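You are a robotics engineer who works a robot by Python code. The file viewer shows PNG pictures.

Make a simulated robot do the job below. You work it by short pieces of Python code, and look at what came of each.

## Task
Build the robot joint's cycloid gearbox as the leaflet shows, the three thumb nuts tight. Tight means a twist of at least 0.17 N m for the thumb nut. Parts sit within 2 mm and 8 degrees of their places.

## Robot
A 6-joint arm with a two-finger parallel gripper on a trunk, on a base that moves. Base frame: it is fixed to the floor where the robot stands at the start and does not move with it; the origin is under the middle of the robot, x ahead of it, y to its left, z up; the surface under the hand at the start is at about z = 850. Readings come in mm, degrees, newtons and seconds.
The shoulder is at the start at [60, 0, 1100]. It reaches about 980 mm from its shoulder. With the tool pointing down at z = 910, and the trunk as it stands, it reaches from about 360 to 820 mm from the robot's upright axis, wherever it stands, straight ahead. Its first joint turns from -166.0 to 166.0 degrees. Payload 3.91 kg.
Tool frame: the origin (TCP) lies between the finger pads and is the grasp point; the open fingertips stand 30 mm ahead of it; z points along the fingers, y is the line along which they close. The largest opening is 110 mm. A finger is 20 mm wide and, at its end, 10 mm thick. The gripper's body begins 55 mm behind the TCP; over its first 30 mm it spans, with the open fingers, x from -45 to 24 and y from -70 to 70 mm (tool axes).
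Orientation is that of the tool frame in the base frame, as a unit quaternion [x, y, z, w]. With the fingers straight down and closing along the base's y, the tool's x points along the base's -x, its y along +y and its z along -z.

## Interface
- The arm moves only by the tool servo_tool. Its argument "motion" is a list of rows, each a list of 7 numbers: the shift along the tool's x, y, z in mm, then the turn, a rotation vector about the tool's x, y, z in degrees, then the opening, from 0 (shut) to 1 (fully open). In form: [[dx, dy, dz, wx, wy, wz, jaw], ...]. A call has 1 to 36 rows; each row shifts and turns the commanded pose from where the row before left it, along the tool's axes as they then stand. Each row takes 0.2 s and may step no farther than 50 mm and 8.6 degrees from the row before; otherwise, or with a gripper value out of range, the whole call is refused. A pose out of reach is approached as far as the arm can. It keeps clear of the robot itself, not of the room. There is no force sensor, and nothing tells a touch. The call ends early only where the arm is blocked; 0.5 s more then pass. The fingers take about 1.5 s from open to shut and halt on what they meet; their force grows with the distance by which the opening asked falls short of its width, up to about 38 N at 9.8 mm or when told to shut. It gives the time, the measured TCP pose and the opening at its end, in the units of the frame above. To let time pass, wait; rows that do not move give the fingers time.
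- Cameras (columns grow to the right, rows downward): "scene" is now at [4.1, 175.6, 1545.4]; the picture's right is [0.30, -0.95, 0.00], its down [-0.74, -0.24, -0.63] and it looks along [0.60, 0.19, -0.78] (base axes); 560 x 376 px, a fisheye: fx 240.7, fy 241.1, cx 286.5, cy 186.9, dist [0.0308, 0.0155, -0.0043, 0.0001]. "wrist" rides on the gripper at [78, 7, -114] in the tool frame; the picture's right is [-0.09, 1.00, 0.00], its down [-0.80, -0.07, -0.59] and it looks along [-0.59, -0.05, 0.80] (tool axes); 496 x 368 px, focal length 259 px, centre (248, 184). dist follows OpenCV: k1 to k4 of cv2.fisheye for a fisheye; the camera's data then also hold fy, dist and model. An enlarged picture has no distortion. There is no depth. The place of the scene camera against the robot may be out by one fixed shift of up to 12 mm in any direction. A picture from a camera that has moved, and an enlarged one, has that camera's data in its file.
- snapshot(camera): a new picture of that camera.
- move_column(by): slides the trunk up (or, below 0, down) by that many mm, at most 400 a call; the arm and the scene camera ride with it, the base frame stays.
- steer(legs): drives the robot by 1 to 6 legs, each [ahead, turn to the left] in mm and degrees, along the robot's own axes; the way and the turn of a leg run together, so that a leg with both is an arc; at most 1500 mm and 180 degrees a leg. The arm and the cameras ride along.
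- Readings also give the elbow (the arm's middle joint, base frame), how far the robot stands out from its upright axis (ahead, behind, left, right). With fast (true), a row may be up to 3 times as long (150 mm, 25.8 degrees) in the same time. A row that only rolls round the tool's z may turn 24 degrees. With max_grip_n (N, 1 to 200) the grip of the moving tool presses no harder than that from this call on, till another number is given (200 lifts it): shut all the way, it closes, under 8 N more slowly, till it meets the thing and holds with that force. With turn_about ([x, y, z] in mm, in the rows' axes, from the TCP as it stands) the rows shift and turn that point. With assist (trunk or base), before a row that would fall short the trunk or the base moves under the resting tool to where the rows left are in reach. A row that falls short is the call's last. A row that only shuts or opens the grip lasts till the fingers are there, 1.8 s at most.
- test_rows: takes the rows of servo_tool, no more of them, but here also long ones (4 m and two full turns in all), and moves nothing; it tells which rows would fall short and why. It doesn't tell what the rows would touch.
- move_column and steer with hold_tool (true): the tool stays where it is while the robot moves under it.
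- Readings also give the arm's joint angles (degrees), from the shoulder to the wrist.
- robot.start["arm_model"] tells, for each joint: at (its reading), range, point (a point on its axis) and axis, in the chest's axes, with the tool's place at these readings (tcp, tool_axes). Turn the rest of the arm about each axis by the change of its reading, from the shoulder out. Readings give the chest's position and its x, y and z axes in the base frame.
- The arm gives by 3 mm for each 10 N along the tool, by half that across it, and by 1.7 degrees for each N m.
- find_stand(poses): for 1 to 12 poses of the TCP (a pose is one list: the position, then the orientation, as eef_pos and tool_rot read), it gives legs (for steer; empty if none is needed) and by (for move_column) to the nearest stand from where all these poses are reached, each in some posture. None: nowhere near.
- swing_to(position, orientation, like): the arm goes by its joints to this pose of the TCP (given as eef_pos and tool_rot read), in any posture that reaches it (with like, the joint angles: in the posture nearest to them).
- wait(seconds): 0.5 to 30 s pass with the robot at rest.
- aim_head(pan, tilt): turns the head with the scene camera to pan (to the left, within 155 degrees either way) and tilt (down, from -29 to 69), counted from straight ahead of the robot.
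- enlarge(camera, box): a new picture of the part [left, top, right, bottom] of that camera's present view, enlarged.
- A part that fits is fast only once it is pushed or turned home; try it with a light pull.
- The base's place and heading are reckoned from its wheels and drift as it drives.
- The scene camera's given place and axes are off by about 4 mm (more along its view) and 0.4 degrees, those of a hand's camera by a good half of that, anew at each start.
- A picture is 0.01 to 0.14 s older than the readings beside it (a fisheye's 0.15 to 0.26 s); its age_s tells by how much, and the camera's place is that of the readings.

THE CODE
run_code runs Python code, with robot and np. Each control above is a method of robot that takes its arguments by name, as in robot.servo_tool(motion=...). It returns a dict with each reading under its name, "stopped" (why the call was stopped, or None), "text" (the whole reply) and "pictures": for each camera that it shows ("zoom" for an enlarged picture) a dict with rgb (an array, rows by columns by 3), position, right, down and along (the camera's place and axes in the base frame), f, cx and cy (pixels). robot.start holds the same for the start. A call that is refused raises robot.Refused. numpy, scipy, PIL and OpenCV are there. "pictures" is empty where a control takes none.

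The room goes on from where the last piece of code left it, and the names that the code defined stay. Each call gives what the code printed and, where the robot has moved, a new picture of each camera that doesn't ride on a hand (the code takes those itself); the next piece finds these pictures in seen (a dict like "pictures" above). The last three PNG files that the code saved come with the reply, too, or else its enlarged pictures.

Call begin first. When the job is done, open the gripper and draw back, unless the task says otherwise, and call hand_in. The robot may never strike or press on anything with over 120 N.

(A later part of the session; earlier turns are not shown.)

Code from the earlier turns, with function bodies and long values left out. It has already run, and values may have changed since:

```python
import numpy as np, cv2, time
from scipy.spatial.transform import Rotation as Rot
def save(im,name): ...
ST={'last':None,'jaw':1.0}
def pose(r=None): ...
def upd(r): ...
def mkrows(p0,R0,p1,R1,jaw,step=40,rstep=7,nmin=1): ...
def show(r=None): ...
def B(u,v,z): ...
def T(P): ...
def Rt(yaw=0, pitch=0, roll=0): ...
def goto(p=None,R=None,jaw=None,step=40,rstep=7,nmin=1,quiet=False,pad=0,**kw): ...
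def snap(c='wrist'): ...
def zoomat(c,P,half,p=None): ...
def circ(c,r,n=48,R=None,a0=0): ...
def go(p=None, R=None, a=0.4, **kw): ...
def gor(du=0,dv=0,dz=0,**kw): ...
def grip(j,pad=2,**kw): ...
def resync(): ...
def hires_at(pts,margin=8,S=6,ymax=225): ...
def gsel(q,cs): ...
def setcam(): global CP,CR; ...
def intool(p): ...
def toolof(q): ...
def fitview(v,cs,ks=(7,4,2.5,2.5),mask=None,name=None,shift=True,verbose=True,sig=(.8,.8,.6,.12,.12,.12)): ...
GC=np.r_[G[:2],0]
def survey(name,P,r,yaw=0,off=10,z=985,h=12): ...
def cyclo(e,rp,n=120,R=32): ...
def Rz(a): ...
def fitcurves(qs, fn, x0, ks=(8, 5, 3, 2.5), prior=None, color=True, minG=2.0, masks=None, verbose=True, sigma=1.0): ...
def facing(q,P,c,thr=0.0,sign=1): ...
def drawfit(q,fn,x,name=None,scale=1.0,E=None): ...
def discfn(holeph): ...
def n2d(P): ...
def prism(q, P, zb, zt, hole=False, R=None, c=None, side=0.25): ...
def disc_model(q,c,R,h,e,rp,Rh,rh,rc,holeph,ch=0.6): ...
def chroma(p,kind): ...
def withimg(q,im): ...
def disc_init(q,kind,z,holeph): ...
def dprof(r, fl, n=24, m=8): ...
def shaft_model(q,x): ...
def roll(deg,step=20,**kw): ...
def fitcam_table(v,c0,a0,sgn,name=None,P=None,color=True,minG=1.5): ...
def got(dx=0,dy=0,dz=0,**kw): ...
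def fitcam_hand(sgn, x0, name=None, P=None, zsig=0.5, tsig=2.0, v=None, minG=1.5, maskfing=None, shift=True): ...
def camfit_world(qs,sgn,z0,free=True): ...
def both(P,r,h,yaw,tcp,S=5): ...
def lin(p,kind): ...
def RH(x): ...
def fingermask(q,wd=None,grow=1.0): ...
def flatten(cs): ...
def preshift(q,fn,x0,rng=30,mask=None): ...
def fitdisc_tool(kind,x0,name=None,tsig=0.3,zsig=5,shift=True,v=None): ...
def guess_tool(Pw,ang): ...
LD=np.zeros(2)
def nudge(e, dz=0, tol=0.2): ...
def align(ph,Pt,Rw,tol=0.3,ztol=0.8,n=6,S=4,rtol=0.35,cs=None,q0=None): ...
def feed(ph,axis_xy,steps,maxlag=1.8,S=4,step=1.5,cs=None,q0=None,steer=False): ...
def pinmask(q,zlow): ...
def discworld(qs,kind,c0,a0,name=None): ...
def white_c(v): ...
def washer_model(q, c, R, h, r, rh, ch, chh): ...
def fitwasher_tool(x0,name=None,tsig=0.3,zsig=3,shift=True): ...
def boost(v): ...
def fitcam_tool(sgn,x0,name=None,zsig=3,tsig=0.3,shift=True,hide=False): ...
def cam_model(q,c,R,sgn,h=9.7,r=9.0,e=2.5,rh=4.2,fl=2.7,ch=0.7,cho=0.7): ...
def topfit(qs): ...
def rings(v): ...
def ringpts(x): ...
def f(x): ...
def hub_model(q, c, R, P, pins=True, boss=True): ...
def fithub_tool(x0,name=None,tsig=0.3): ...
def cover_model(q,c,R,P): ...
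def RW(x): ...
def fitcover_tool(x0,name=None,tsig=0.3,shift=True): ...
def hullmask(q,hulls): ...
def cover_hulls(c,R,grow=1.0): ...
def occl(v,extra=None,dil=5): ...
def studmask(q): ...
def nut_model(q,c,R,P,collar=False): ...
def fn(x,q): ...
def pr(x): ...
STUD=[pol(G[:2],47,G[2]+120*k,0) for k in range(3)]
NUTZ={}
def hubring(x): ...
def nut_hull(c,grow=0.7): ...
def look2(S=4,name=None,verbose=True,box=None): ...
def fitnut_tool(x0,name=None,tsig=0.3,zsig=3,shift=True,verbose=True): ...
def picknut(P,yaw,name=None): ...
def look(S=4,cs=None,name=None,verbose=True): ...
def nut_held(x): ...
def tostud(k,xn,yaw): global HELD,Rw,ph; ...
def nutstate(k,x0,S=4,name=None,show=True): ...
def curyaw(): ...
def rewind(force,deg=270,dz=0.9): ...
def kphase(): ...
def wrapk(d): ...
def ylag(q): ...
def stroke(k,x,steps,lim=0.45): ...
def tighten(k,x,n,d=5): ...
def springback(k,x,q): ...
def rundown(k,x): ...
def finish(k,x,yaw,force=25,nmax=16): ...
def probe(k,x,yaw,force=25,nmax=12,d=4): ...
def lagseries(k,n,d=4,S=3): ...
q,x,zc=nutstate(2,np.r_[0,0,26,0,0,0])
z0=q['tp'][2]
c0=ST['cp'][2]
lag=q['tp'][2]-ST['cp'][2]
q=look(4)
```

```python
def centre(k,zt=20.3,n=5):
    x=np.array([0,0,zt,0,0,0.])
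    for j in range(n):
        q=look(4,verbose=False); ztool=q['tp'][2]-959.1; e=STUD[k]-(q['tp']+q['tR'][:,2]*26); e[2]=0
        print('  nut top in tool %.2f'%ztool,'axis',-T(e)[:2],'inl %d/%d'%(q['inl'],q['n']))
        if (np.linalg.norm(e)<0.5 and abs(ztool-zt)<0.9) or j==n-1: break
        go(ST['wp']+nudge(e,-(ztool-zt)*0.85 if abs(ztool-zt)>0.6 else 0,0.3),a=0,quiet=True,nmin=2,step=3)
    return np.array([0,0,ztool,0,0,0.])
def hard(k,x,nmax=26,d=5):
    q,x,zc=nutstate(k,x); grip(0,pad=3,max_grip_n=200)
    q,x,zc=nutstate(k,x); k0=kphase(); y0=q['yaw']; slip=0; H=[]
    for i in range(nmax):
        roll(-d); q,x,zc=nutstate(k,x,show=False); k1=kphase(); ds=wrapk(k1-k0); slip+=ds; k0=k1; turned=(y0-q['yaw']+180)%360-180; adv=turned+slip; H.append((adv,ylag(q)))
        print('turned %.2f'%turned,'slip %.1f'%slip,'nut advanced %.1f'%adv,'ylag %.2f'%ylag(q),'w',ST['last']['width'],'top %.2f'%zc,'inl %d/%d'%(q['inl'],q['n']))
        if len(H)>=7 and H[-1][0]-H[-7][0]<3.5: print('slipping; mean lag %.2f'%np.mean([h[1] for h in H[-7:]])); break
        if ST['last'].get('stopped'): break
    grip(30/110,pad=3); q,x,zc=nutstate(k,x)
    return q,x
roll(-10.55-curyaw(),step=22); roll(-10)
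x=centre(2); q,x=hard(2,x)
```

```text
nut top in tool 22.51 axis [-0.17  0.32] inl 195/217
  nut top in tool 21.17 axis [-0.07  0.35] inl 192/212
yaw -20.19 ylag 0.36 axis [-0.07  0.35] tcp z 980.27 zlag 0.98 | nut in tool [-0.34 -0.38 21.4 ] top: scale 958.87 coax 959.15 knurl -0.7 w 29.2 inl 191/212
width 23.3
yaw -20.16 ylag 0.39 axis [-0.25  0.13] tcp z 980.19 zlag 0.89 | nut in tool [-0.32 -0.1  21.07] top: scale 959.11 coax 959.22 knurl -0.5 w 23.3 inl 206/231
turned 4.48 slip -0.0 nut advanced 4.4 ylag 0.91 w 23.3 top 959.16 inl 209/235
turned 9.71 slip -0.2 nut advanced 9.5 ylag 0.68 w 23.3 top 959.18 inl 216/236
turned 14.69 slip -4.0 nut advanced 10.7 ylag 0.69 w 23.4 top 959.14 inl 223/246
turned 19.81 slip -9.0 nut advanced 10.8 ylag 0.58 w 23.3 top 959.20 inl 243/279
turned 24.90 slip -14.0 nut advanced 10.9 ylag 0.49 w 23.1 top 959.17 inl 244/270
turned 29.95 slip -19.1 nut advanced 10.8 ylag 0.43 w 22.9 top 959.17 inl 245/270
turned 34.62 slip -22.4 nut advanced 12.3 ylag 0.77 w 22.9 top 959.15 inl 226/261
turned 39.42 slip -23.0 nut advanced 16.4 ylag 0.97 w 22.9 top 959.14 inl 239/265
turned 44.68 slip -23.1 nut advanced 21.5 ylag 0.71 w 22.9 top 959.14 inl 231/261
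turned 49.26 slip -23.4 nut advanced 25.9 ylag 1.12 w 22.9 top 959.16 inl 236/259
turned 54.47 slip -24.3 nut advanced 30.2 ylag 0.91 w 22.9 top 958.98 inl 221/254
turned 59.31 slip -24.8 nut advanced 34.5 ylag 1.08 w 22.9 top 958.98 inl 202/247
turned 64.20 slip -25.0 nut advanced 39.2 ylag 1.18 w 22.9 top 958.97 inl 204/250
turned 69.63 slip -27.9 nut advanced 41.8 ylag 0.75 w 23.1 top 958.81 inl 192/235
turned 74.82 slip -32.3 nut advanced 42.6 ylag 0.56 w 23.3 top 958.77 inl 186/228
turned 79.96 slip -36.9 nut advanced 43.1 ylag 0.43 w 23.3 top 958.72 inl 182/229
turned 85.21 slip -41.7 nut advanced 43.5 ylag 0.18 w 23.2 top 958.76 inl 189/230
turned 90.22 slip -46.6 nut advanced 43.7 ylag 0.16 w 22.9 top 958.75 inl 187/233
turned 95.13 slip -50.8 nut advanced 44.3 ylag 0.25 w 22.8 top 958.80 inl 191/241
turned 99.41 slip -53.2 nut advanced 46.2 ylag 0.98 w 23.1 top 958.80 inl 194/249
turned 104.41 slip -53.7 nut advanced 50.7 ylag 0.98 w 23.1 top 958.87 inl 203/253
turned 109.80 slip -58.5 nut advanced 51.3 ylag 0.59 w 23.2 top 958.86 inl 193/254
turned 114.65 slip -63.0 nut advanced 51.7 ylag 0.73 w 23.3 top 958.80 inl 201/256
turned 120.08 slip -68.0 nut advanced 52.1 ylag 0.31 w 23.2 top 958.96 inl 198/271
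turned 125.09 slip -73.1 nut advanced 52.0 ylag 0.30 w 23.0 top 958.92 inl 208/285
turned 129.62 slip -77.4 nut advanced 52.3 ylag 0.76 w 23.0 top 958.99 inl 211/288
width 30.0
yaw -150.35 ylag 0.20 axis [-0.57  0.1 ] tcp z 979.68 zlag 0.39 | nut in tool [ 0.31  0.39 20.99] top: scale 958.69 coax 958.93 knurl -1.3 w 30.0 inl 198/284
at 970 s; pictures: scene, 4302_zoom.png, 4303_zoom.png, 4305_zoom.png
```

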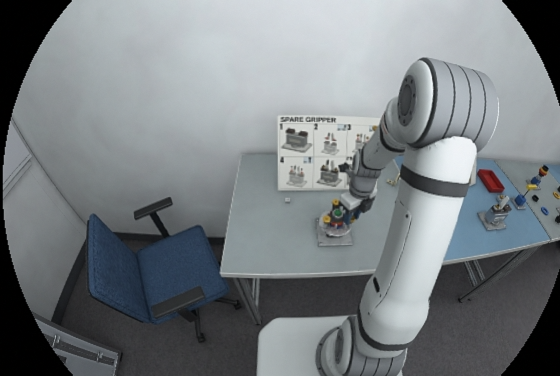

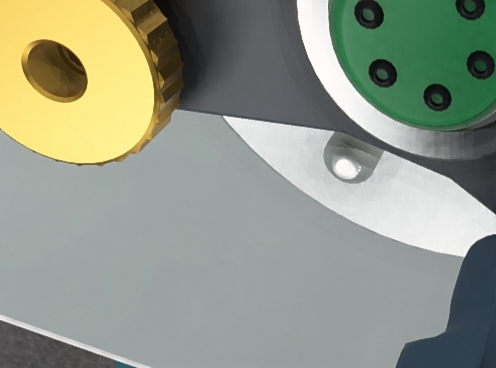

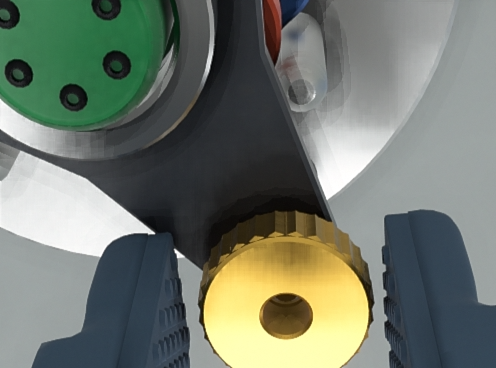

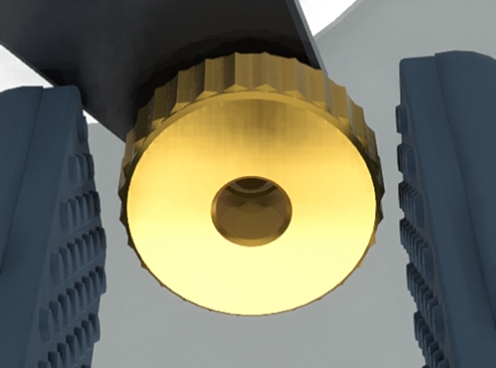

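```python
def hard(k,x,nmax=26,d=5):
    q,x,zc=nutstate(k,x); grip(0,pad=3,max_grip_n=200)
    q,x,zc=nutstate(k,x); k0=kphase(); y0=q['yaw']; slip=0; Ls=[]
    for i in range(nmax):
        roll(-d); q,x,zc=nutstate(k,x,show=False); k1=kphase(); ds=wrapk(k1-k0); slip+=ds; k0=k1; turned=(y0-q['yaw']+180)%360-180; adv=turned+slip
        print('turned %.2f'%turned,'slip %.1f'%slip,'nut advanced %.1f'%adv,'ylag %.2f'%ylag(q),'w',ST['last']['width'],'top %.2f'%zc,'inl %d/%d'%(q['inl'],q['n']))
        if ds>-1.5: Ls.append(ylag(q))
        if adv>30 and ds<-2.0: break
        if ST['last'].get('stopped'): break
    print('lag while the nut turned, last five',np.array(Ls[-5:]))
    grip(30/110,pad=3); q,x,zc=nutstate(k,x)
    return q,x
def revisit(k,yaw):
    gor(dz=8,a=0,step=3,quiet=True); gor(dz=30,a=0,quiet=True,step=12)
    go(STUD[k]+[0,0,1018],Rt(yaw),a=0,quiet=True); NUTZ.pop(k,None)
    go(STUD[k]+[0,0,998],a=0,quiet=True,step=8); LD[:]=0
    centre(k,zt=39,n=4); gor(dz=-10,a=0,quiet=True,step=4); gor(dz=-8,a=0,quiet=True,step=3)
    return centre(k,n=4)
NUTZ[2]=959.0
x=revisit(0,60); q,x=hard(0,x); NUTZ[0]=959.0
```

```text
nut top in tool 38.14 axis [-55.4  -32.58] inl 230/306
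  nut top in tool 39.15 axis [-98.71  -7.33] inl 200/261
  nut top in tool 38.95 axis [-100.82   -4.97] inl 197/258
  nut top in tool 39.71 axis [-113.21   14.16] inl 113/147
  nut top in tool 21.58 axis [-112.11   14.88] inl 128/168
  nut top in tool 22.09 axis [-121.75   37.43] inl 72/88
  nut top in tool 22.42 axis [-127.09   56.48] inl 49/60
  nut top in tool 23.57 axis [-129.47   79.87] inl 47/52
yaw -179.59 ylag 120.41 axis [-129.47   79.87] tcp z 982.68 zlag 6.36 | nut in tool [-0.19 -0.54 23.57] top: scale 959.33 coax 1208.95 knurl -0.7 w 30.0 inl 47/52
width 0.2
<string>:23: RuntimeWarning: Mean of empty slice.
numpy/_core/_methods.py:136: RuntimeWarning: invalid value encountered in divide
  ret = um.true_divide(
yaw -179.61 ylag 120.39 axis [-129.57   79.86] tcp z 982.60 zlag 6.28 | nut in tool [ 0.4  -0.98 23.57] top: scale 959.32 coax 1210.01 knurl -0.8 w 0.2 inl 46/51
turned 2.54 slip -2.6 nut advanced -0.1 ylag 122.85 w 0.2 top 1215.10 inl 37/45
turned 4.56 slip -6.0 nut advanced -1.4 ylag 125.83 w 0.2 top 1205.86 inl 38/45
turned 6.61 slip -2.3 nut advanced 4.3 ylag 128.79 w 0.2 top 1201.65 inl 39/46
turned 8.79 slip -5.7 nut advanced 3.1 ylag 131.60 w 0.2 top 1197.96 inl 38/47
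turned 11.35 slip -4.1 nut advanced 7.2 ylag 134.04 w 0.2 top 1189.51 inl 35/45
turned 13.27 slip -4.1 nut advanced 9.1 ylag 137.12 w 0.2 top 1180.15 inl 36/46
turned 15.36 slip -8.2 nut advanced 7.2 ylag 140.04 w 0.2 top 1174.11 inl 34/39
turned 17.74 slip -5.0 nut advanced 12.7 ylag 142.66 w 0.2 top 1161.59 inl 24/28
turned 19.71 slip -4.5 nut advanced 15.2 ylag 145.68 w 0.2 top 1154.55 inl 24/24
turned 21.78 slip -9.7 nut advanced 12.1 ylag 148.61 w 0.2 top 1145.47 inl 22/22
turned 24.07 slip -4.5 nut advanced 19.5 ylag 151.32 w 0.2 top 1133.95 inl 22/22
turned 26.57 slip -0.1 nut advanced 26.5 ylag 153.82 w 0.2 top 1125.23 inl 22/22
turned 28.64 slip -0.0 nut advanced 28.6 ylag 156.75 w 0.2 top 1117.32 inl 21/21
turned 30.65 slip -5.4 nut advanced 25.3 ylag 159.74 w 0.2 top 1105.52 inl 20/21
turned 33.19 slip 0.1 nut advanced 33.3 ylag 162.21 w 0.2 top 1097.02 inl 21/21
turned 35.18 slip -2.8 nut advanced 32.3 ylag 165.21 w 0.2 top 1085.70 inl 23/26
lag while the nut turned, last five [145.68 151.32 153.82 156.75 162.21]
width 30.3
yaw 145.32 ylag 165.32 axis [-135.67   65.84] tcp z 961.72 zlag -14.60 | nut in tool [ 0.67  1.17 23.57] top: scale 938.87 coax 1086.50 knurl 3.4 w 30.3 inl 25/26
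at 1000 s; pictures: scene, 4517_zoom.png, 4518_zoom.png, 4520_zoom.png
```

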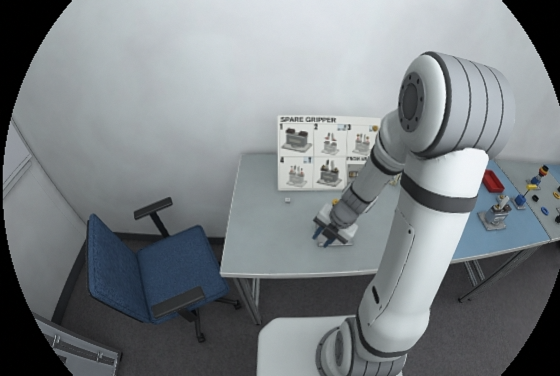

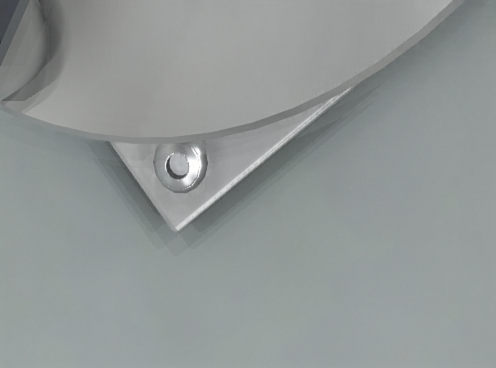

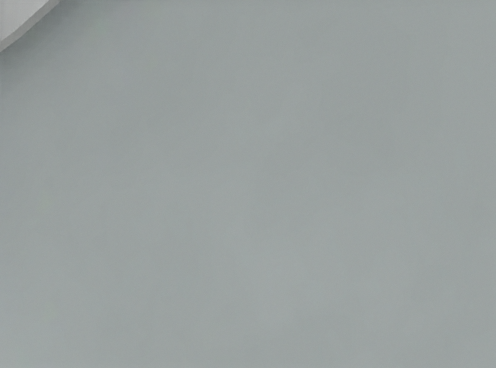

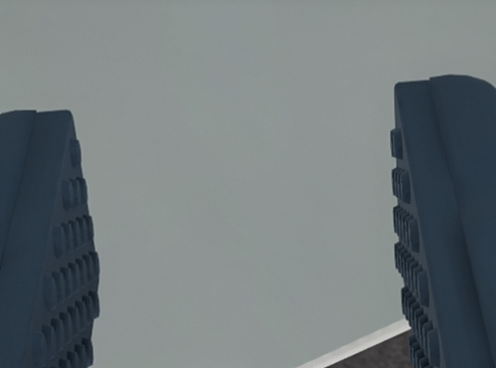

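```python
print(ST['last']['text']); p,R=pose(); print(T(p),'tool z',T(R[:,2]),'tool x',T(R[:,0]))
w=snap(); save(w,'w.png'); s=snap('scene'); save(zoomat('scene',B(520,470,940),35,s),'c.png')
```

```text
time: 1000.2
eef_pos: [233.6, 639.2, 962.0]
tool_rot: [0.982, -0.111, -0.027, -0.153]
width: 30.3
joint angles: [3.6, 14.3, 0.0, 141.3, 42.2, 26.4, 171.7]
elbow: [58.8, 520.8, 1477.2]
joints allow a turn about the tool's z of: [0.0, -340.0]
trunk travel left (down, up): [-525.0, 85.0]
robot x, y, heading: [-124.0, 463.2, 21.0]
stands out: [476.0, 260.0, 263.0, 263.0]
chest position: [-125.2, 460.8, 1099.2]
chest axes: [[0.9344, 0.3562, -0.0001], [-0.3562, 0.9344, 0.0], [0.0001, 0.0, 1.0]]
head pan, tilt: [-0.1, 45.0]
[460.43 501.15 962.  ] tool z [ 0.1   0.29 -0.95] tool x [ 0.82 -0.57 -0.09]
at 1000 s; pictures: w.png, c.png
```

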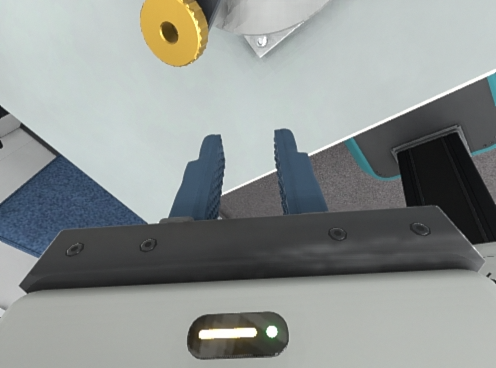

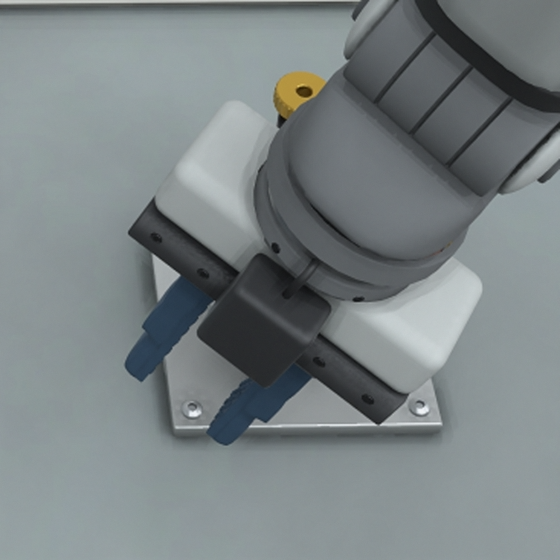

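```python
resync()
r=gor(dz=15,a=0,step=8); show()
assert np.linalg.norm(pose()[0]-ST['wp'])<5
r=gor(dz=75,a=0,step=20); show()
assert np.linalg.norm(pose()[0]-ST['wp'])<6
roll(100,step=20); show()
go(ST['wp'],Rt(-115),a=0.5); go(B(500,470,1060),Rt(-60),a=0.5); go(GC+[0,0,1050],Rt(0),a=0.5,jaw=1.0); show()
_goto=goto
def goto(p=None,R=None,**kw):
    r=_goto(p,R,**kw); pm,Rm=pose()
    if r.get('stopped') or np.linalg.norm(pm-ST['cp'])>9 or np.degrees(Rot.from_matrix(Rm@ST['cR'].T).magnitude())>2.5: raise RuntimeError('pose not reached: '+r['text'])
    return r
NUTZ.update({0:959.1,1:959.1,2:959.0})
```

```text
at [461.05 500.57 968.5 ] err [ 0.62 -0.58 -8.5 ] rerr [0. 0. 0.] w 30.3
t 1000.8 pos [234.4 638.9 968.5] yaw 167.86 tilt [-1.09 17.55] w 30.3 j [  3.7  13.1   0.  141.2  40.6  27.3 173.5] base [-124.0, 463.2, 21.0] chest [-125.2, 460.8, 1099.2]
Traceback (most recent call last):
  File "code121", line 4, in <module>
    assert np.linalg.norm(pose()[0]-ST['wp'])<5
           ^^^^^^^^^^^^^^^^^^^^^^^^^^^^^^^^^^^^
AssertionError
at 1001 s; pictures: scene
```

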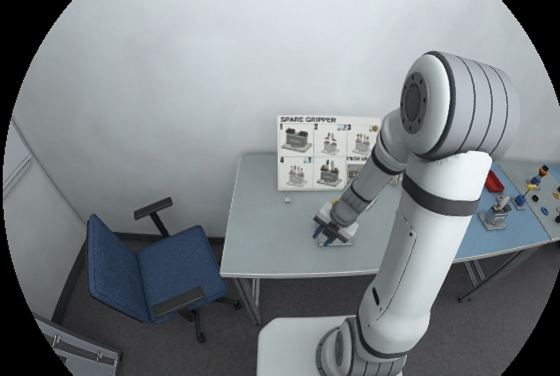

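```python
print(ST['last']['text'][:300])
resync(); roll(30,step=15); show(); resync()
_goto=goto
def goto(p=None,R=None,**kw):
    r=_goto(p,R,**kw); pm,Rm=pose()
    if r.get('stopped') or np.linalg.norm(pm-ST['cp'])>9 or np.degrees(Rot.from_matrix(Rm@ST['cR'].T).magnitude())>2.5: raise RuntimeError('pose not reached: '+r['text'])
    return r
gor(dz=85,a=0.5,step=20); show()
roll(70,step=20); show()
go(ST['wp'],Rt(-115),a=0.5); go(B(500,470,1060),Rt(-60),a=0.5); go(GC+[0,0,1050],Rt(0),a=0.5,jaw=1.0); show()
NUTZ.update({0:959.1,1:959.1,2:959.0})
go(GC+[0,0,1025],Rt(0),a=0.3,step=12)
q=look(6,name='a.png')
```

```text
time: 1000.8
eef_pos: [234.4, 638.9, 968.5]
tool_rot: [0.982, -0.111, -0.027, -0.153]
width: 30.3
joint angles: [3.7, 13.1, 0.0, 141.2, 40.6, 27.3, 173.5]
elbow: [53.8, 518.5, 1482.8]
out of reach, approached as far as the arm can: row 2 (row 2: joint 6 at its end (1 is at the shoulder); short by 9.
t 1001.6 pos [235.4 639.5 968.2] yaw -163.54 tilt [-0.97 17.83] w 30.3 j [  3.9  13.1   0.  141.4  41.8  27.1 142. ] base [-124.0, 463.2, 21.0] chest [-125.2, 460.9, 1099.2]
at [ 460.78  500.68 1053.3 ] err [-1.43 -0.06  0.1 ] rerr [-0.01  0.02 -0.13] w 30.3
t 1003.2 pos [ 234.1  638.9 1053.3] yaw -163.67 tilt [-0.95 17.82] w 30.3 j [  4.1   1.2   0.  137.   27.8  40.7 158.8] base [-123.9, 463.2, 21.0] chest [-125.2, 460.8, 1099.2]
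t 1004.6 pos [ 235.   639.  1052.8] yaw -92.96 tilt [-1.19 17.8 ] w 30.3 j [  4.    1.4   0.  136.8  27.6  40.9  88.4] base [-124.0, 463.2, 21.0] chest [-125.1, 460.9, 1099.2]
at [ 462.   500.5 1053.3] err [-0.21 -0.24  0.1 ] rerr [-0.08  0.21 -0.09] w 30.3
at [ 501.23  470.83 1060.2 ] err [1.23 0.83 0.2 ] rerr [0.  0.  0.2] w 30.3
at [ 551.07  444.55 1049.5 ] err [-0.53  0.15 -0.5 ] rerr [0.27 0.18 0.1 ] w 109.4
t 1009.9 pos [ 339.   621.6 1049.5] yaw 22.60 tilt [-0.27  0.18] w 109.4 j [  2.2  14.3   0.  118.5   0.4  47.4  -4.2] base [-124.0, 463.2, 21.0] chest [-124.9, 460.9, 1099.2]
at [ 553.13  444.57 1024.7 ] err [ 1.53  0.16 -0.3 ] rerr [ 0.18  0.31 -0.01] w 109.4
true [ 551.    445.79 1024.3 ] yaw -0.06 tilt [-0.25  0.26] | true-cmd [-1.06  1.34 -0.61] inl 233/257 sd [0.09 0.08 0.1  0.05 0.05 0.06]
at 1011 s; pictures: scene, a.png
```

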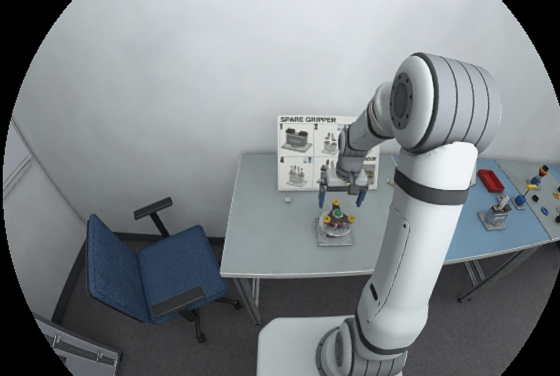

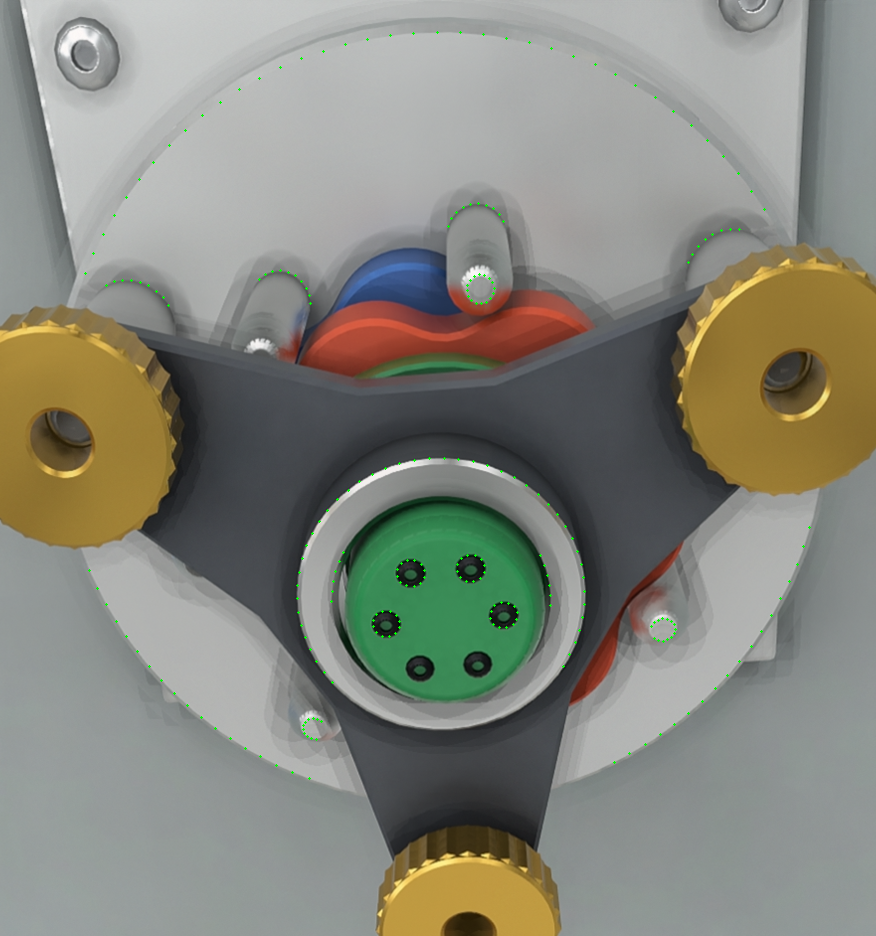

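```python
es=[];rs=[]
for z in (1020,1012,1020,1012):
    go(GC+B(0,0,z),Rt(0),a=0,quiet=True,step=6); q=look(4); es.append(q['tp']-q['cp']); rs.append(Rot.from_matrix(q['tR']@q['cR'].T).as_rotvec())
ST['cp']=ST['cp']+np.mean(es,0); ST['cR']=Rot.from_rotvec(np.mean(rs,0)).as_matrix()@ST['cR']
def centre(k,zt=20.3,n=5):
    for j in range(n):
        q=look(4,verbose=False); ztool=q['tp'][2]-959.1; e=STUD[k]-(q['tp']+q['tR'][:,2]*26); e[2]=0
        print('  nut top in tool %.2f'%ztool,'axis',-T(e)[:2],'tilt',np.degrees(T(q['tR'][:,2]))[:2],'inl %d/%d'%(q['inl'],q['n']))
        assert np.linalg.norm(e)<4 and abs(ztool-zt)<4 and q['inl']>0.55*q['n']
        if (np.linalg.norm(e)<0.5 and abs(ztool-zt)<0.9) or j==n-1: break
        go(ST['wp']+nudge(e,-(ztool-zt)*0.85 if abs(ztool-zt)>0.6 else 0,0.3),a=0,quiet=True,nmin=2,step=3)
    assert np.linalg.norm(e)<1.2
    return np.array([0,0,ztool,0,0,0.])
def revisit(k,yaw):
    go(np.r_[ST['wp'][:2],1018],a=0,quiet=True,step=6)
    grip(30.5/110,pad=3); roll(yaw+10-curyaw(),step=22); roll(-10)
    go(STUD[k]+[0,0,1018],Rt(yaw),a=0,quiet=True); NUTZ.pop(k,None)
    go(STUD[k]+[0,0,998],a=0,quiet=True,step=8); LD[:]=0
    centre(k,zt=39,n=4); gor(dz=-10,a=0,quiet=True,step=4); gor(dz=-8.5,a=0,quiet=True,step=3)
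    return centre(k,n=4)
x=revisit(0,60); q,x,zc=nutstate(0,x,name='a.png')
```

```text
true [ 550.17  445.59 1019.75] yaw -0.10 tilt [ 0. -0.] | true-cmd [-1.44  1.19 -0.25] inl 199/215 sd [0.09 0.08 0.11 0.05 0.05 0.06]
true [ 550.2   445.84 1012.26] yaw -0.11 tilt [-0.02 -0.02] | true-cmd [-1.41  1.43  0.26] inl 189/206 sd [0.09 0.08 0.1  0.05 0.05 0.06]
true [ 550.62  445.78 1019.63] yaw -0.10 tilt [ 0.02 -0.  ] | true-cmd [-0.99  1.38 -0.37] inl 201/220 sd [0.09 0.08 0.11 0.05 0.05 0.06]
true [ 550.25  445.8  1011.5 ] yaw -0.10 tilt [-0.03  0.  ] | true-cmd [-1.35  1.4  -0.5 ] inl 177/198 sd [0.09 0.08 0.11 0.05 0.05 0.06]
width 30.2
  nut top in tool 38.75 axis [-0.74  0.31] tilt [-0.05  0.06] inl 234/287
  nut top in tool 39.07 axis [-0.58  0.29] tilt [-0.05  0.06] inl 237/290
  nut top in tool 38.82 axis [0.59 0.31] tilt [-0.06  0.07] inl 237/306
  nut top in tool 38.84 axis [0.56 0.31] tilt [-0.05  0.07] inl 237/306
  nut top in tool 20.56 axis [0.39 0.41] tilt [-0.09  0.07] inl 206/283
  nut top in tool 20.67 axis [0.51 0.4 ] tilt [-0.07  0.07] inl 212/282
  nut top in tool 20.50 axis [-0.32 -0.56] tilt [-0.07  0.07] inl 205/272
  nut top in tool 20.46 axis [-0.36 -0.54] tilt [-0.08  0.07] inl 205/274
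yaw 60.09 ylag 0.09 axis [-0.36 -0.54] tcp z 979.57 zlag 0.07 | nut in tool [-0.77 -0.09 20.69] top: scale 958.89 coax 959.09 knurl 0.5 w 30.2 inl 205/274
at 1027 s; pictures: scene, a.png
```

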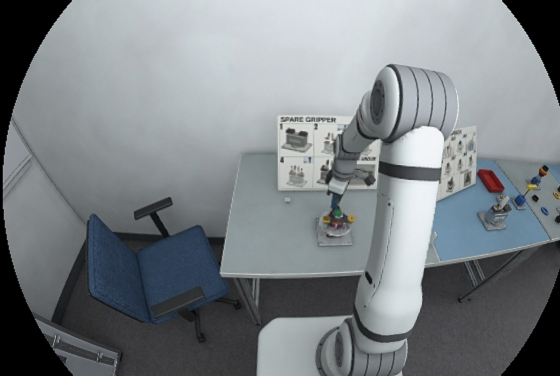

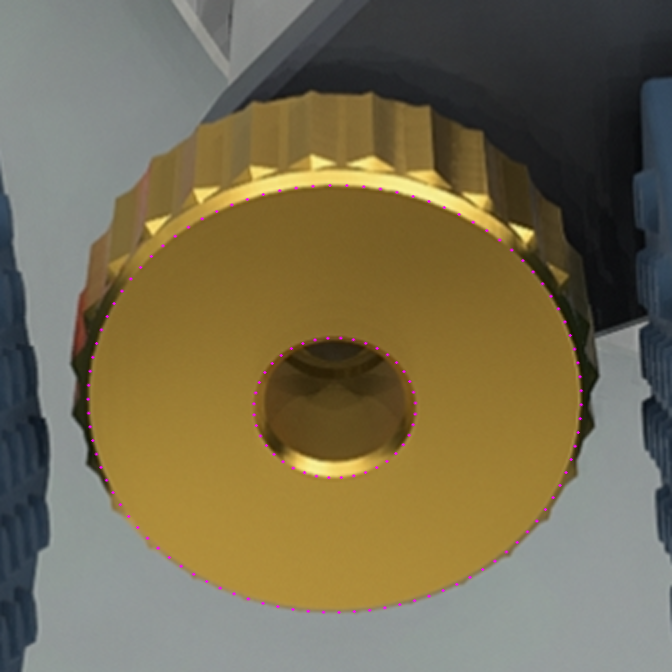

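```python
q,x=hard(0,x); NUTZ[0]=959.0
x=revisit(1,140); q,x,zc=nutstate(1,x,name='a.png'); print(ST['last']['joint angles'])
```

```text
yaw 60.10 ylag 0.10 axis [-0.36 -0.53] tcp z 979.57 zlag 0.07 | nut in tool [-0.78 -0.09 20.69] top: scale 958.88 coax 959.11 knurl 0.6 w 30.2 inl 205/274
width 23.2
yaw 60.07 ylag 0.07 axis [-0.35 -0.51] tcp z 979.34 zlag -0.16 | nut in tool [-0.56 -0.07 20.12] top: scale 959.22 coax 959.12 knurl 0.6 w 23.2 inl 223/291
turned 4.78 slip -5.0 nut advanced -0.2 ylag 0.29 w 23.3 top 959.12 inl 214/287
turned 9.48 slip -9.7 nut advanced -0.2 ylag 0.59 w 23.0 top 959.05 inl 220/287
turned 14.31 slip -11.7 nut advanced 2.6 ylag 0.76 w 22.9 top 959.09 inl 207/279
turned 19.46 slip -12.2 nut advanced 7.3 ylag 0.61 w 22.9 top 959.05 inl 216/277
turned 24.33 slip -12.4 nut advanced 11.9 ylag 0.74 w 22.9 top 959.01 inl 207/270
turned 29.36 slip -12.8 nut advanced 16.6 ylag 0.71 w 22.9 top 958.97 inl 196/257
turned 34.27 slip -13.2 nut advanced 21.1 ylag 0.79 w 22.9 top 959.00 inl 196/259
turned 39.63 slip -13.6 nut advanced 26.1 ylag 0.44 w 23.0 top 958.93 inl 181/240
turned 44.50 slip -13.8 nut advanced 30.7 ylag 0.57 w 23.0 top 958.98 inl 181/231
turned 49.47 slip -14.2 nut advanced 35.3 ylag 0.60 w 23.0 top 958.94 inl 182/227
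turned 54.29 slip -15.2 nut advanced 39.1 ylag 0.78 w 23.0 top 958.96 inl 176/225
turned 59.60 slip -15.6 nut advanced 44.0 ylag 0.47 w 23.0 top 958.96 inl 173/221
turned 64.34 slip -15.8 nut advanced 48.5 ylag 0.73 w 23.0 top 958.99 inl 175/223
turned 69.42 slip -15.8 nut advanced 53.6 ylag 0.65 w 23.0 top 959.09 inl 177/225
turned 74.61 slip -16.2 nut advanced 58.5 ylag 0.46 w 22.8 top 959.13 inl 168/228
turned 79.20 slip -16.5 nut advanced 62.7 ylag 0.86 w 22.8 top 959.17 inl 168/229
turned 84.31 slip -17.2 nut advanced 67.1 ylag 0.76 w 22.8 top 958.98 inl 184/239
turned 89.16 slip -21.6 nut advanced 67.6 ylag 0.91 w 23.2 top 958.95 inl 186/251
lag while the nut turned, last five [0.73 0.65 0.46 0.86 0.76]
width 30.4
yaw -29.78 ylag 0.22 axis [-0.27  0.42] tcp z 980.48 zlag 0.98 | nut in tool [-0.7  -0.13 21.94] top: scale 958.55 coax 958.94 knurl 4.1 w 30.4 inl 186/245
width 30.4
  nut top in tool 39.45 axis [0.05 0.17] tilt [0.08 0.01] inl 202/270
  nut top in tool 20.70 axis [0.94 0.28] tilt [0.02 0.05] inl 188/257
  nut top in tool 20.60 axis [-0.15  0.25] tilt [0.07 0.04] inl 190/253
yaw 139.99 ylag -0.01 axis [-0.01  0.33] tcp z 979.69 zlag 0.19 | nut in tool [ 0.12  0.23 21.02] top: scale 958.66 coax 958.83 knurl -6.1 w 30.4 inl 186/253
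[-3.4, 18.9, 0.0, 126.0, -0.1, 35.0, -138.2]
at 1050 s; pictures: scene, a.png
```

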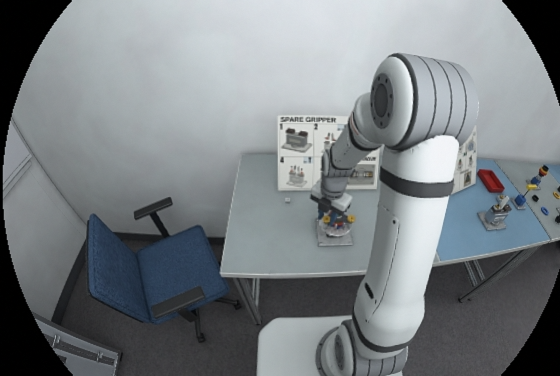

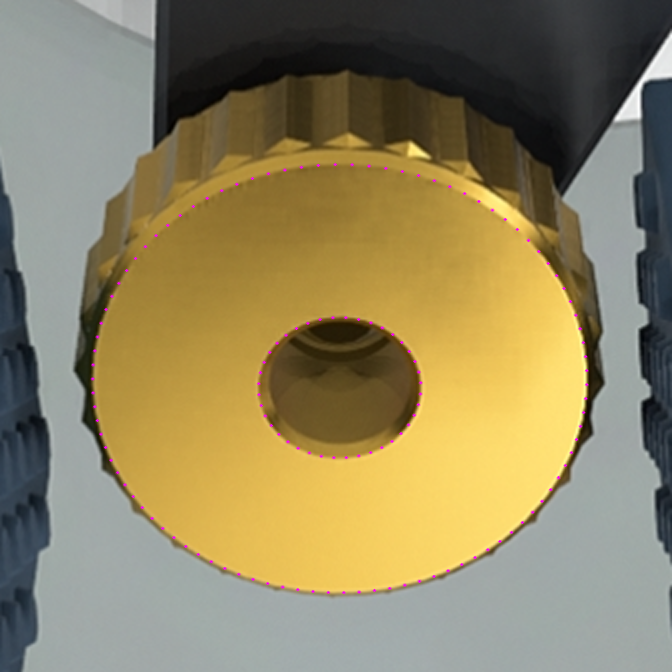

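```python
q,x=hard(1,x); NUTZ[1]=959.0
```

```text
yaw 139.95 ylag -0.05 axis [0.02 0.35] tcp z 979.68 zlag 0.18 | nut in tool [ 0.12  0.23 21.03] top: scale 958.65 coax 958.82 knurl -6.1 w 30.4 inl 188/253
width 23.3
yaw 140.22 ylag 0.22 axis [-0.36 -0.01] tcp z 979.54 zlag 0.04 | nut in tool [ 0.02 -0.1  21.02] top: scale 958.53 coax 958.93 knurl -6.1 w 23.3 inl 190/252
turned 4.90 slip 0.1 nut advanced 5.0 ylag 0.32 w 23.3 top 958.76 inl 195/249
turned 9.68 slip 0.3 nut advanced 10.0 ylag 0.54 w 23.3 top 958.85 inl 193/239
turned 14.88 slip 0.5 nut advanced 15.4 ylag 0.33 w 23.3 top 958.90 inl 197/242
turned 19.29 slip 0.5 nut advanced 19.8 ylag 0.93 w 23.3 top 958.93 inl 192/241
turned 24.51 slip 0.6 nut advanced 25.1 ylag 0.70 w 23.3 top 958.93 inl 196/242
turned 29.55 slip 0.7 nut advanced 30.3 ylag 0.66 w 23.3 top 958.93 inl 188/246
turned 34.43 slip 0.8 nut advanced 35.3 ylag 0.78 w 23.3 top 958.96 inl 197/253
turned 39.38 slip 0.9 nut advanced 40.2 ylag 0.84 w 23.3 top 959.01 inl 200/256
turned 44.34 slip 0.9 nut advanced 45.3 ylag 0.88 w 23.3 top 959.01 inl 205/258
turned 49.37 slip -2.1 nut advanced 47.2 ylag 0.85 w 23.3 top 959.02 inl 207/265
lag while the nut turned, last five [0.7  0.66 0.78 0.84 0.88]
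width 30.0
yaw 90.20 ylag 0.20 axis [-0.57  0.32] tcp z 981.16 zlag 1.66 | nut in tool [ 0.29 -0.55 22.26] top: scale 958.89 coax 958.95 knurl 4.2 w 30.0 inl 206/259
at 1059 s; pictures: scene, 4994_zoom.png, 4995_zoom.png, 4997_zoom.png
```

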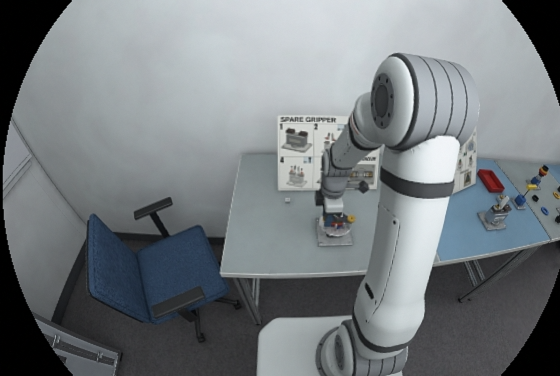

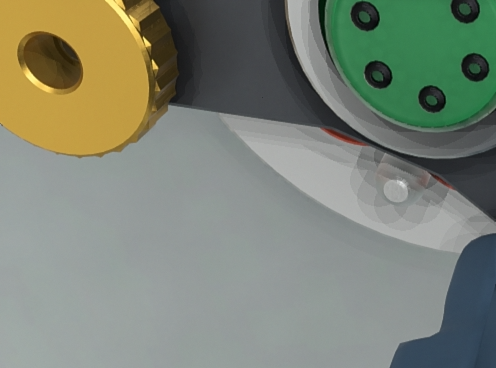

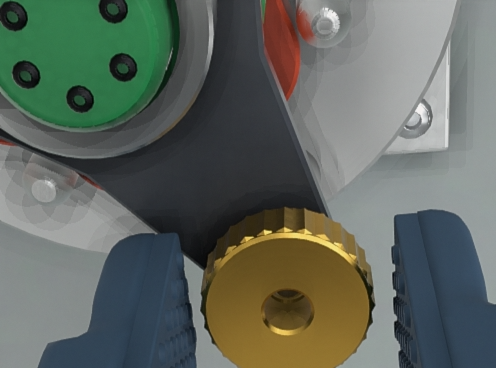

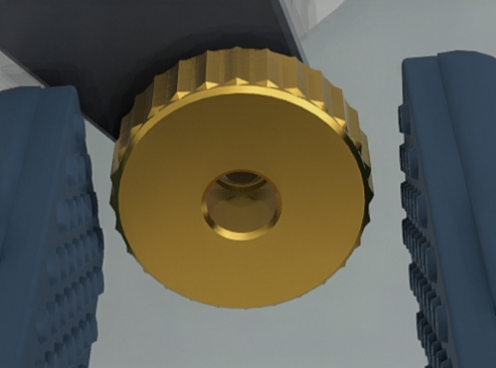

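```python
def check(k,yaw,force=25,n=8,d=5):
    x=revisit(k,yaw); q,x,zc=nutstate(k,x); grip(0,pad=3,max_grip_n=force)
    q,x,zc=nutstate(k,x,show=False); k0=kphase(); y0=q['yaw']; slip=0; L=[]; A=[]
    for i in range(n):
        roll(-d); q,x,zc=nutstate(k,x,show=False); k1=kphase(); slip+=wrapk(k1-k0); k0=k1; A.append((y0-q['yaw']+180)%360-180+slip); L.append(ylag(q))
    print('stud',k,'advance',np.array(A),'lag',np.array(L),'top %.2f'%zc)
    grip(30/110,pad=3); NUTZ[k]=959.0
check(2,-30); check(0,55)
```

```text
width 30.0
  nut top in tool 39.39 axis [-0.37  0.1 ] tilt [-0.21 -0.19] inl 242/262
  nut top in tool 20.87 axis [-0.27  0.23] tilt [-0.23 -0.19] inl 222/240
yaw -29.95 ylag 0.05 axis [-0.27  0.23] tcp z 979.97 zlag 0.47 | nut in tool [-0.42 -0.16 21.04] top: scale 958.93 coax 959.07 knurl 1.6 w 30.0 inl 222/240
width 23.0
stud 2 advance [0.24 0.23 0.42 0.35 0.21 0.2  0.42 0.64] lag [0.12 0.55 0.42 0.06 0.14 0.15 0.63 0.55] top 959.09
width 30.4
width 30.4
  nut top in tool 39.19 axis [0.17 1.14] tilt [ 0.01 -0.01] inl 231/304
  nut top in tool 39.14 axis [0.35 0.03] tilt [ 0.04 -0.01] inl 240/302
  nut top in tool 21.31 axis [0.16 0.21] tilt [-0.01 -0.02] inl 215/290
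  nut top in tool 21.07 axis [0.34 0.22] tilt [ 0.02 -0.01] inl 221/293
yaw 55.06 ylag 0.06 axis [0.34 0.22] tcp z 980.17 zlag 1.52 | nut in tool [ 0.24  0.12 21.44] top: scale 958.72 coax 958.96 knurl 0.3 w 30.4 inl 222/293
width 23.7
stud 0 advance [-0.07 -0.4  -0.56 -0.38 -0.01  0.14  0.31  0.35] lag [0.45 0.2  0.54 0.78 0.52 0.34 0.22 0.32] top 958.91
width 30.5
at 1096 s; pictures: scene, 5256_zoom.png, 5257_zoom.png, 5259_zoom.png
```

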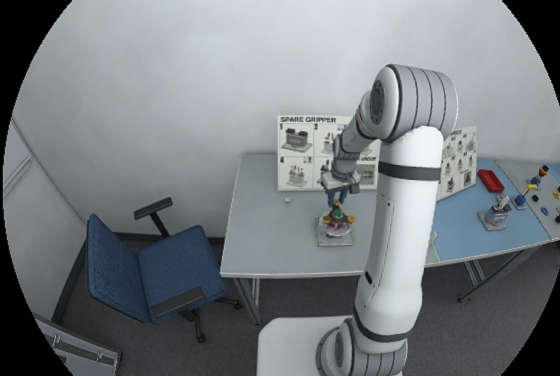

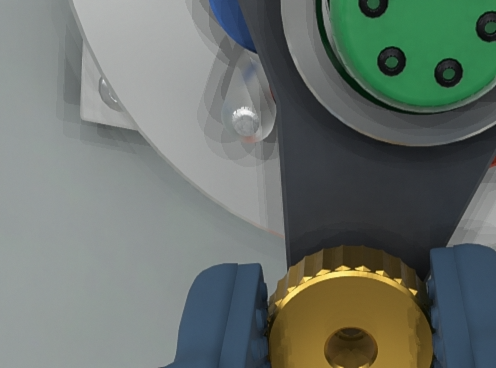

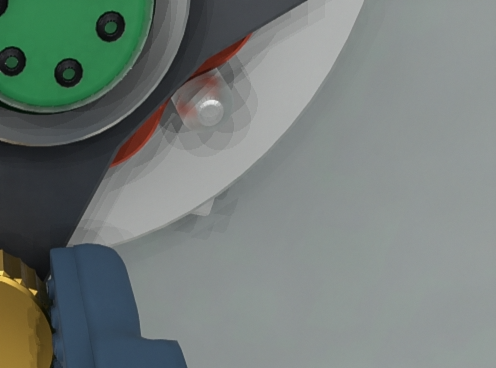

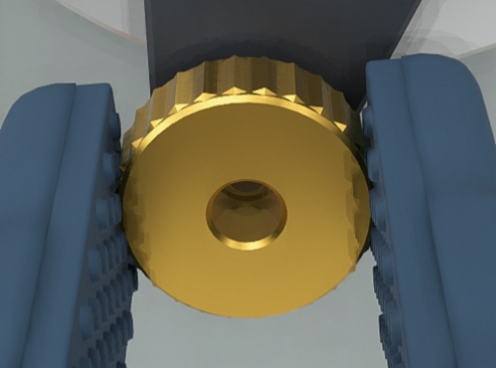

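```python
gor(dz=8,a=0,step=3,quiet=True); gor(dz=70,a=0,quiet=True,step=15); grip(1.0)
go(GC+B(62,0,1120),Rt(0),a=0)
v=hires_at(np.vstack([circ(GC+[0,0,959],62),circ(GC+[0,0,850],90)]),margin=2,S=4); save(v['rgb'][::-1,::-1],'a.png')
go(B(552,325,1080),Rt(45),a=0); go(B(552,325,1060),Rt(90,25),a=0)
R=Rt(90,55); print(robot.test_rows(motion=mkrows(ST['cp'],ST['cR'],B(552,325,962),R,1.0))['text'])
go(B(552,325,1010),R,a=0); go(B(552,325,962),R,a=0,step=15)
v=hires_at(np.vstack([circ(GC+[0,0,965],62),circ(GC+[0,0,900],58)]),margin=2,S=6); save(v['rgb'][::-1,::-1],'b.png')
```

```text
width 109.9
at [ 615.17  442.25 1120.7 ] err [ 1.56 -2.16  0.7 ] rerr [-0.34  0.07 -0.01] w 109.9
at [ 553.09  324.   1081.1 ] err [ 1.09 -1.    1.1 ] rerr [-0.22 -0.04  0.48] w 109.9
at [ 553.47  324.39 1061.2 ] err [ 1.47 -0.61  1.2 ] rerr [ 0.06 -0.1   0.13] w 109.9
every row is in reach
at [ 552.87  322.69 1010.7 ] err [ 0.87 -2.31  0.7 ] rerr [ 0.16 -0.37  0.21] w 109.9
at [554.81 323.18 963.3 ] err [ 2.81 -1.82  1.3 ] rerr [ 0.11 -0.29  0.26] w 109.9
at 1108 s; pictures: scene, a.png, b.png
```

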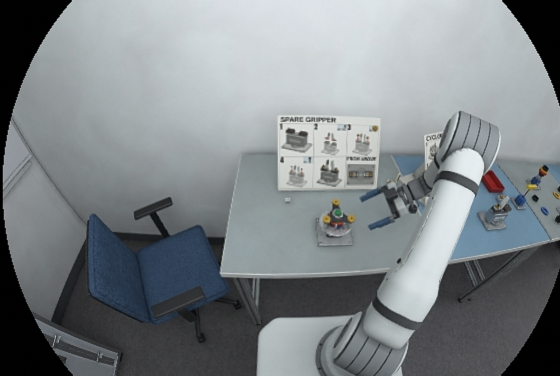

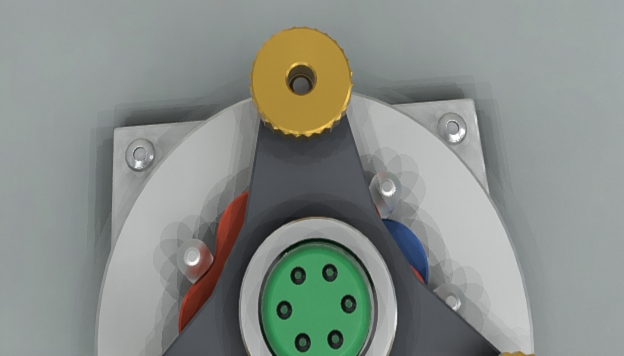

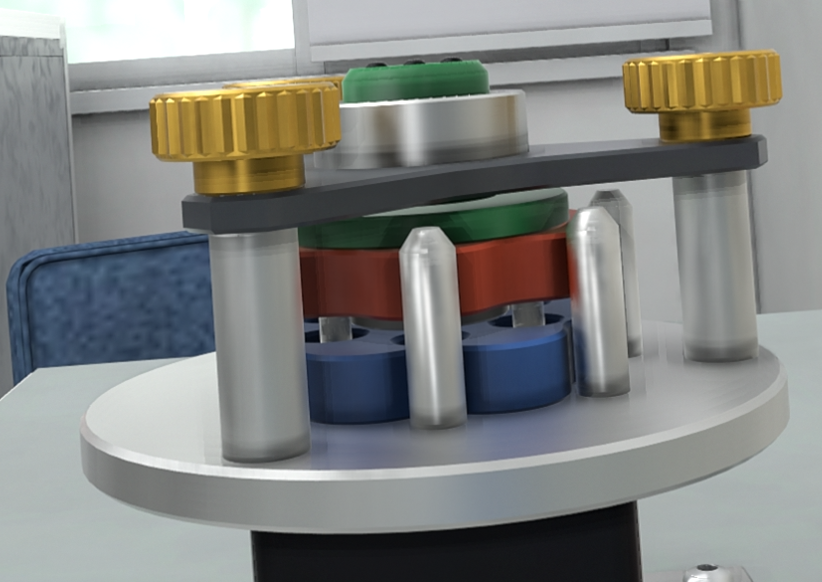

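```python
go(B(552,315,1060),a=0); go(B(530,315,1100),Rt(90,20),a=0); go(B(500,330,1150),Rt(45),a=0); go(B(450,300,1200),Rt(0),a=0,jaw=1.0)
s=snap('scene'); save(zoomat('scene',B(620,480,880),70,s),'a.png')
go(B(430,600,1200),Rt(10),a=0); upd(robot.aim_head(pan=-45,tilt=35))
s=snap('scene'); save(s,'c.png')
go(B(420,150,1220),Rt(-45),a=0); go(B(420,100,1220),Rt(-50,25),a=0); w=snap(); save(cv2.resize(w['rgb'][:215][::-1,::-1],None,fx=2,fy=2,interpolation=cv2.INTER_CUBIC),'b.png')
go(B(430,330,1200),Rt(0),a=0); upd(robot.aim_head(pan=0,tilt=45)); show()
```

```text
at [ 552.79  315.69 1061.9 ] err [0.79 0.69 1.9 ] rerr [ 0.11 -0.29  0.26] w 109.9
at [ 531.6   314.18 1101.7 ] err [ 1.6  -0.82  1.7 ] rerr [-0.16 -0.05  0.01] w 109.9
at [ 500.86  330.38 1150.6 ] err [0.86 0.38 0.6 ] rerr [ 0.07 -0.34  0.07] w 109.9
at [ 450.44  299.09 1200.5 ] err [ 0.44 -0.91  0.5 ] rerr [ 0.11 -0.02 -0.24] w 109.9
at [ 429.98  599.05 1199.2 ] err [-0.02 -0.95 -0.8 ] rerr [ 0.09 -0.24  0.13] w 109.9
at [ 422.16  149.53 1222.2 ] err [ 2.16 -0.47  2.2 ] rerr [-0.16 -0.03  0.13] w 109.9
at [ 420.76  100.43 1221.5 ] err [0.76 0.43 1.5 ] rerr [-0.28 -0.19  0.22] w 109.9
at [ 430.75  328.89 1201.8 ] err [ 0.75 -1.11  1.8 ] rerr [-0.13 -0.09  0.23] w 109.9
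t 1126.3 pos [ 272.4  468.5 1201.7] yaw 22.84 tilt [0.22 0.05] w 109.9 j [ 23.   -8.    0.  118.6  -0.1  69.2 -24.9] base [-124.0, 463.2, 21.0] chest [-125.2, 460.8, 1099.2]
at 1126 s; pictures: scene, a.png, c.png, b.png
```

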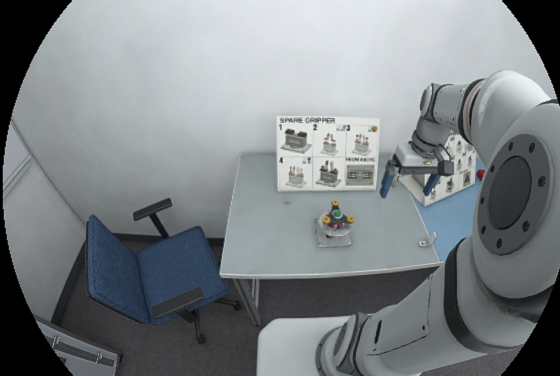

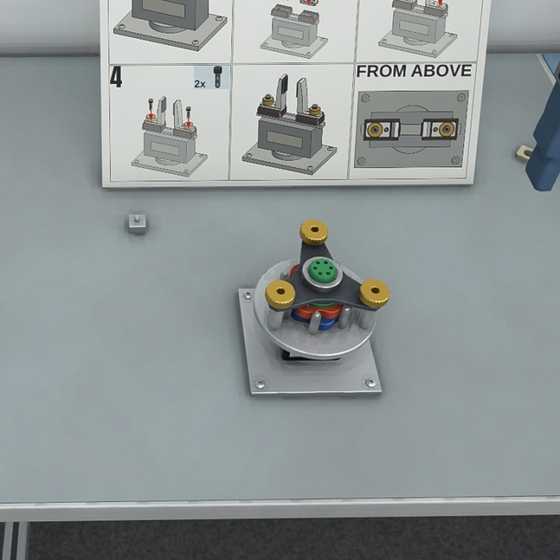

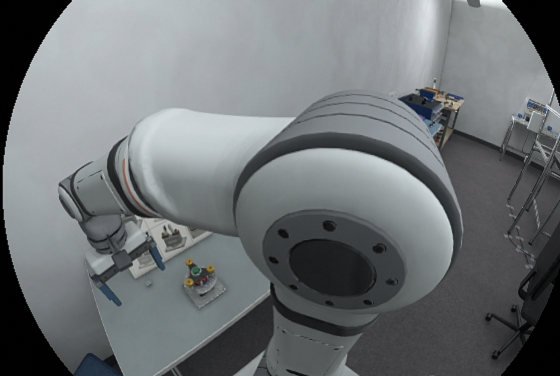

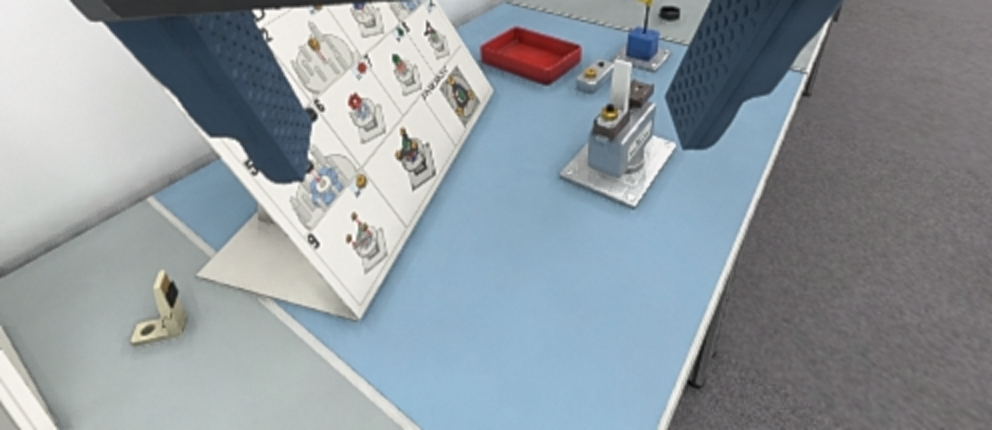

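Request:
hand_in()

```text
Handed in.
```

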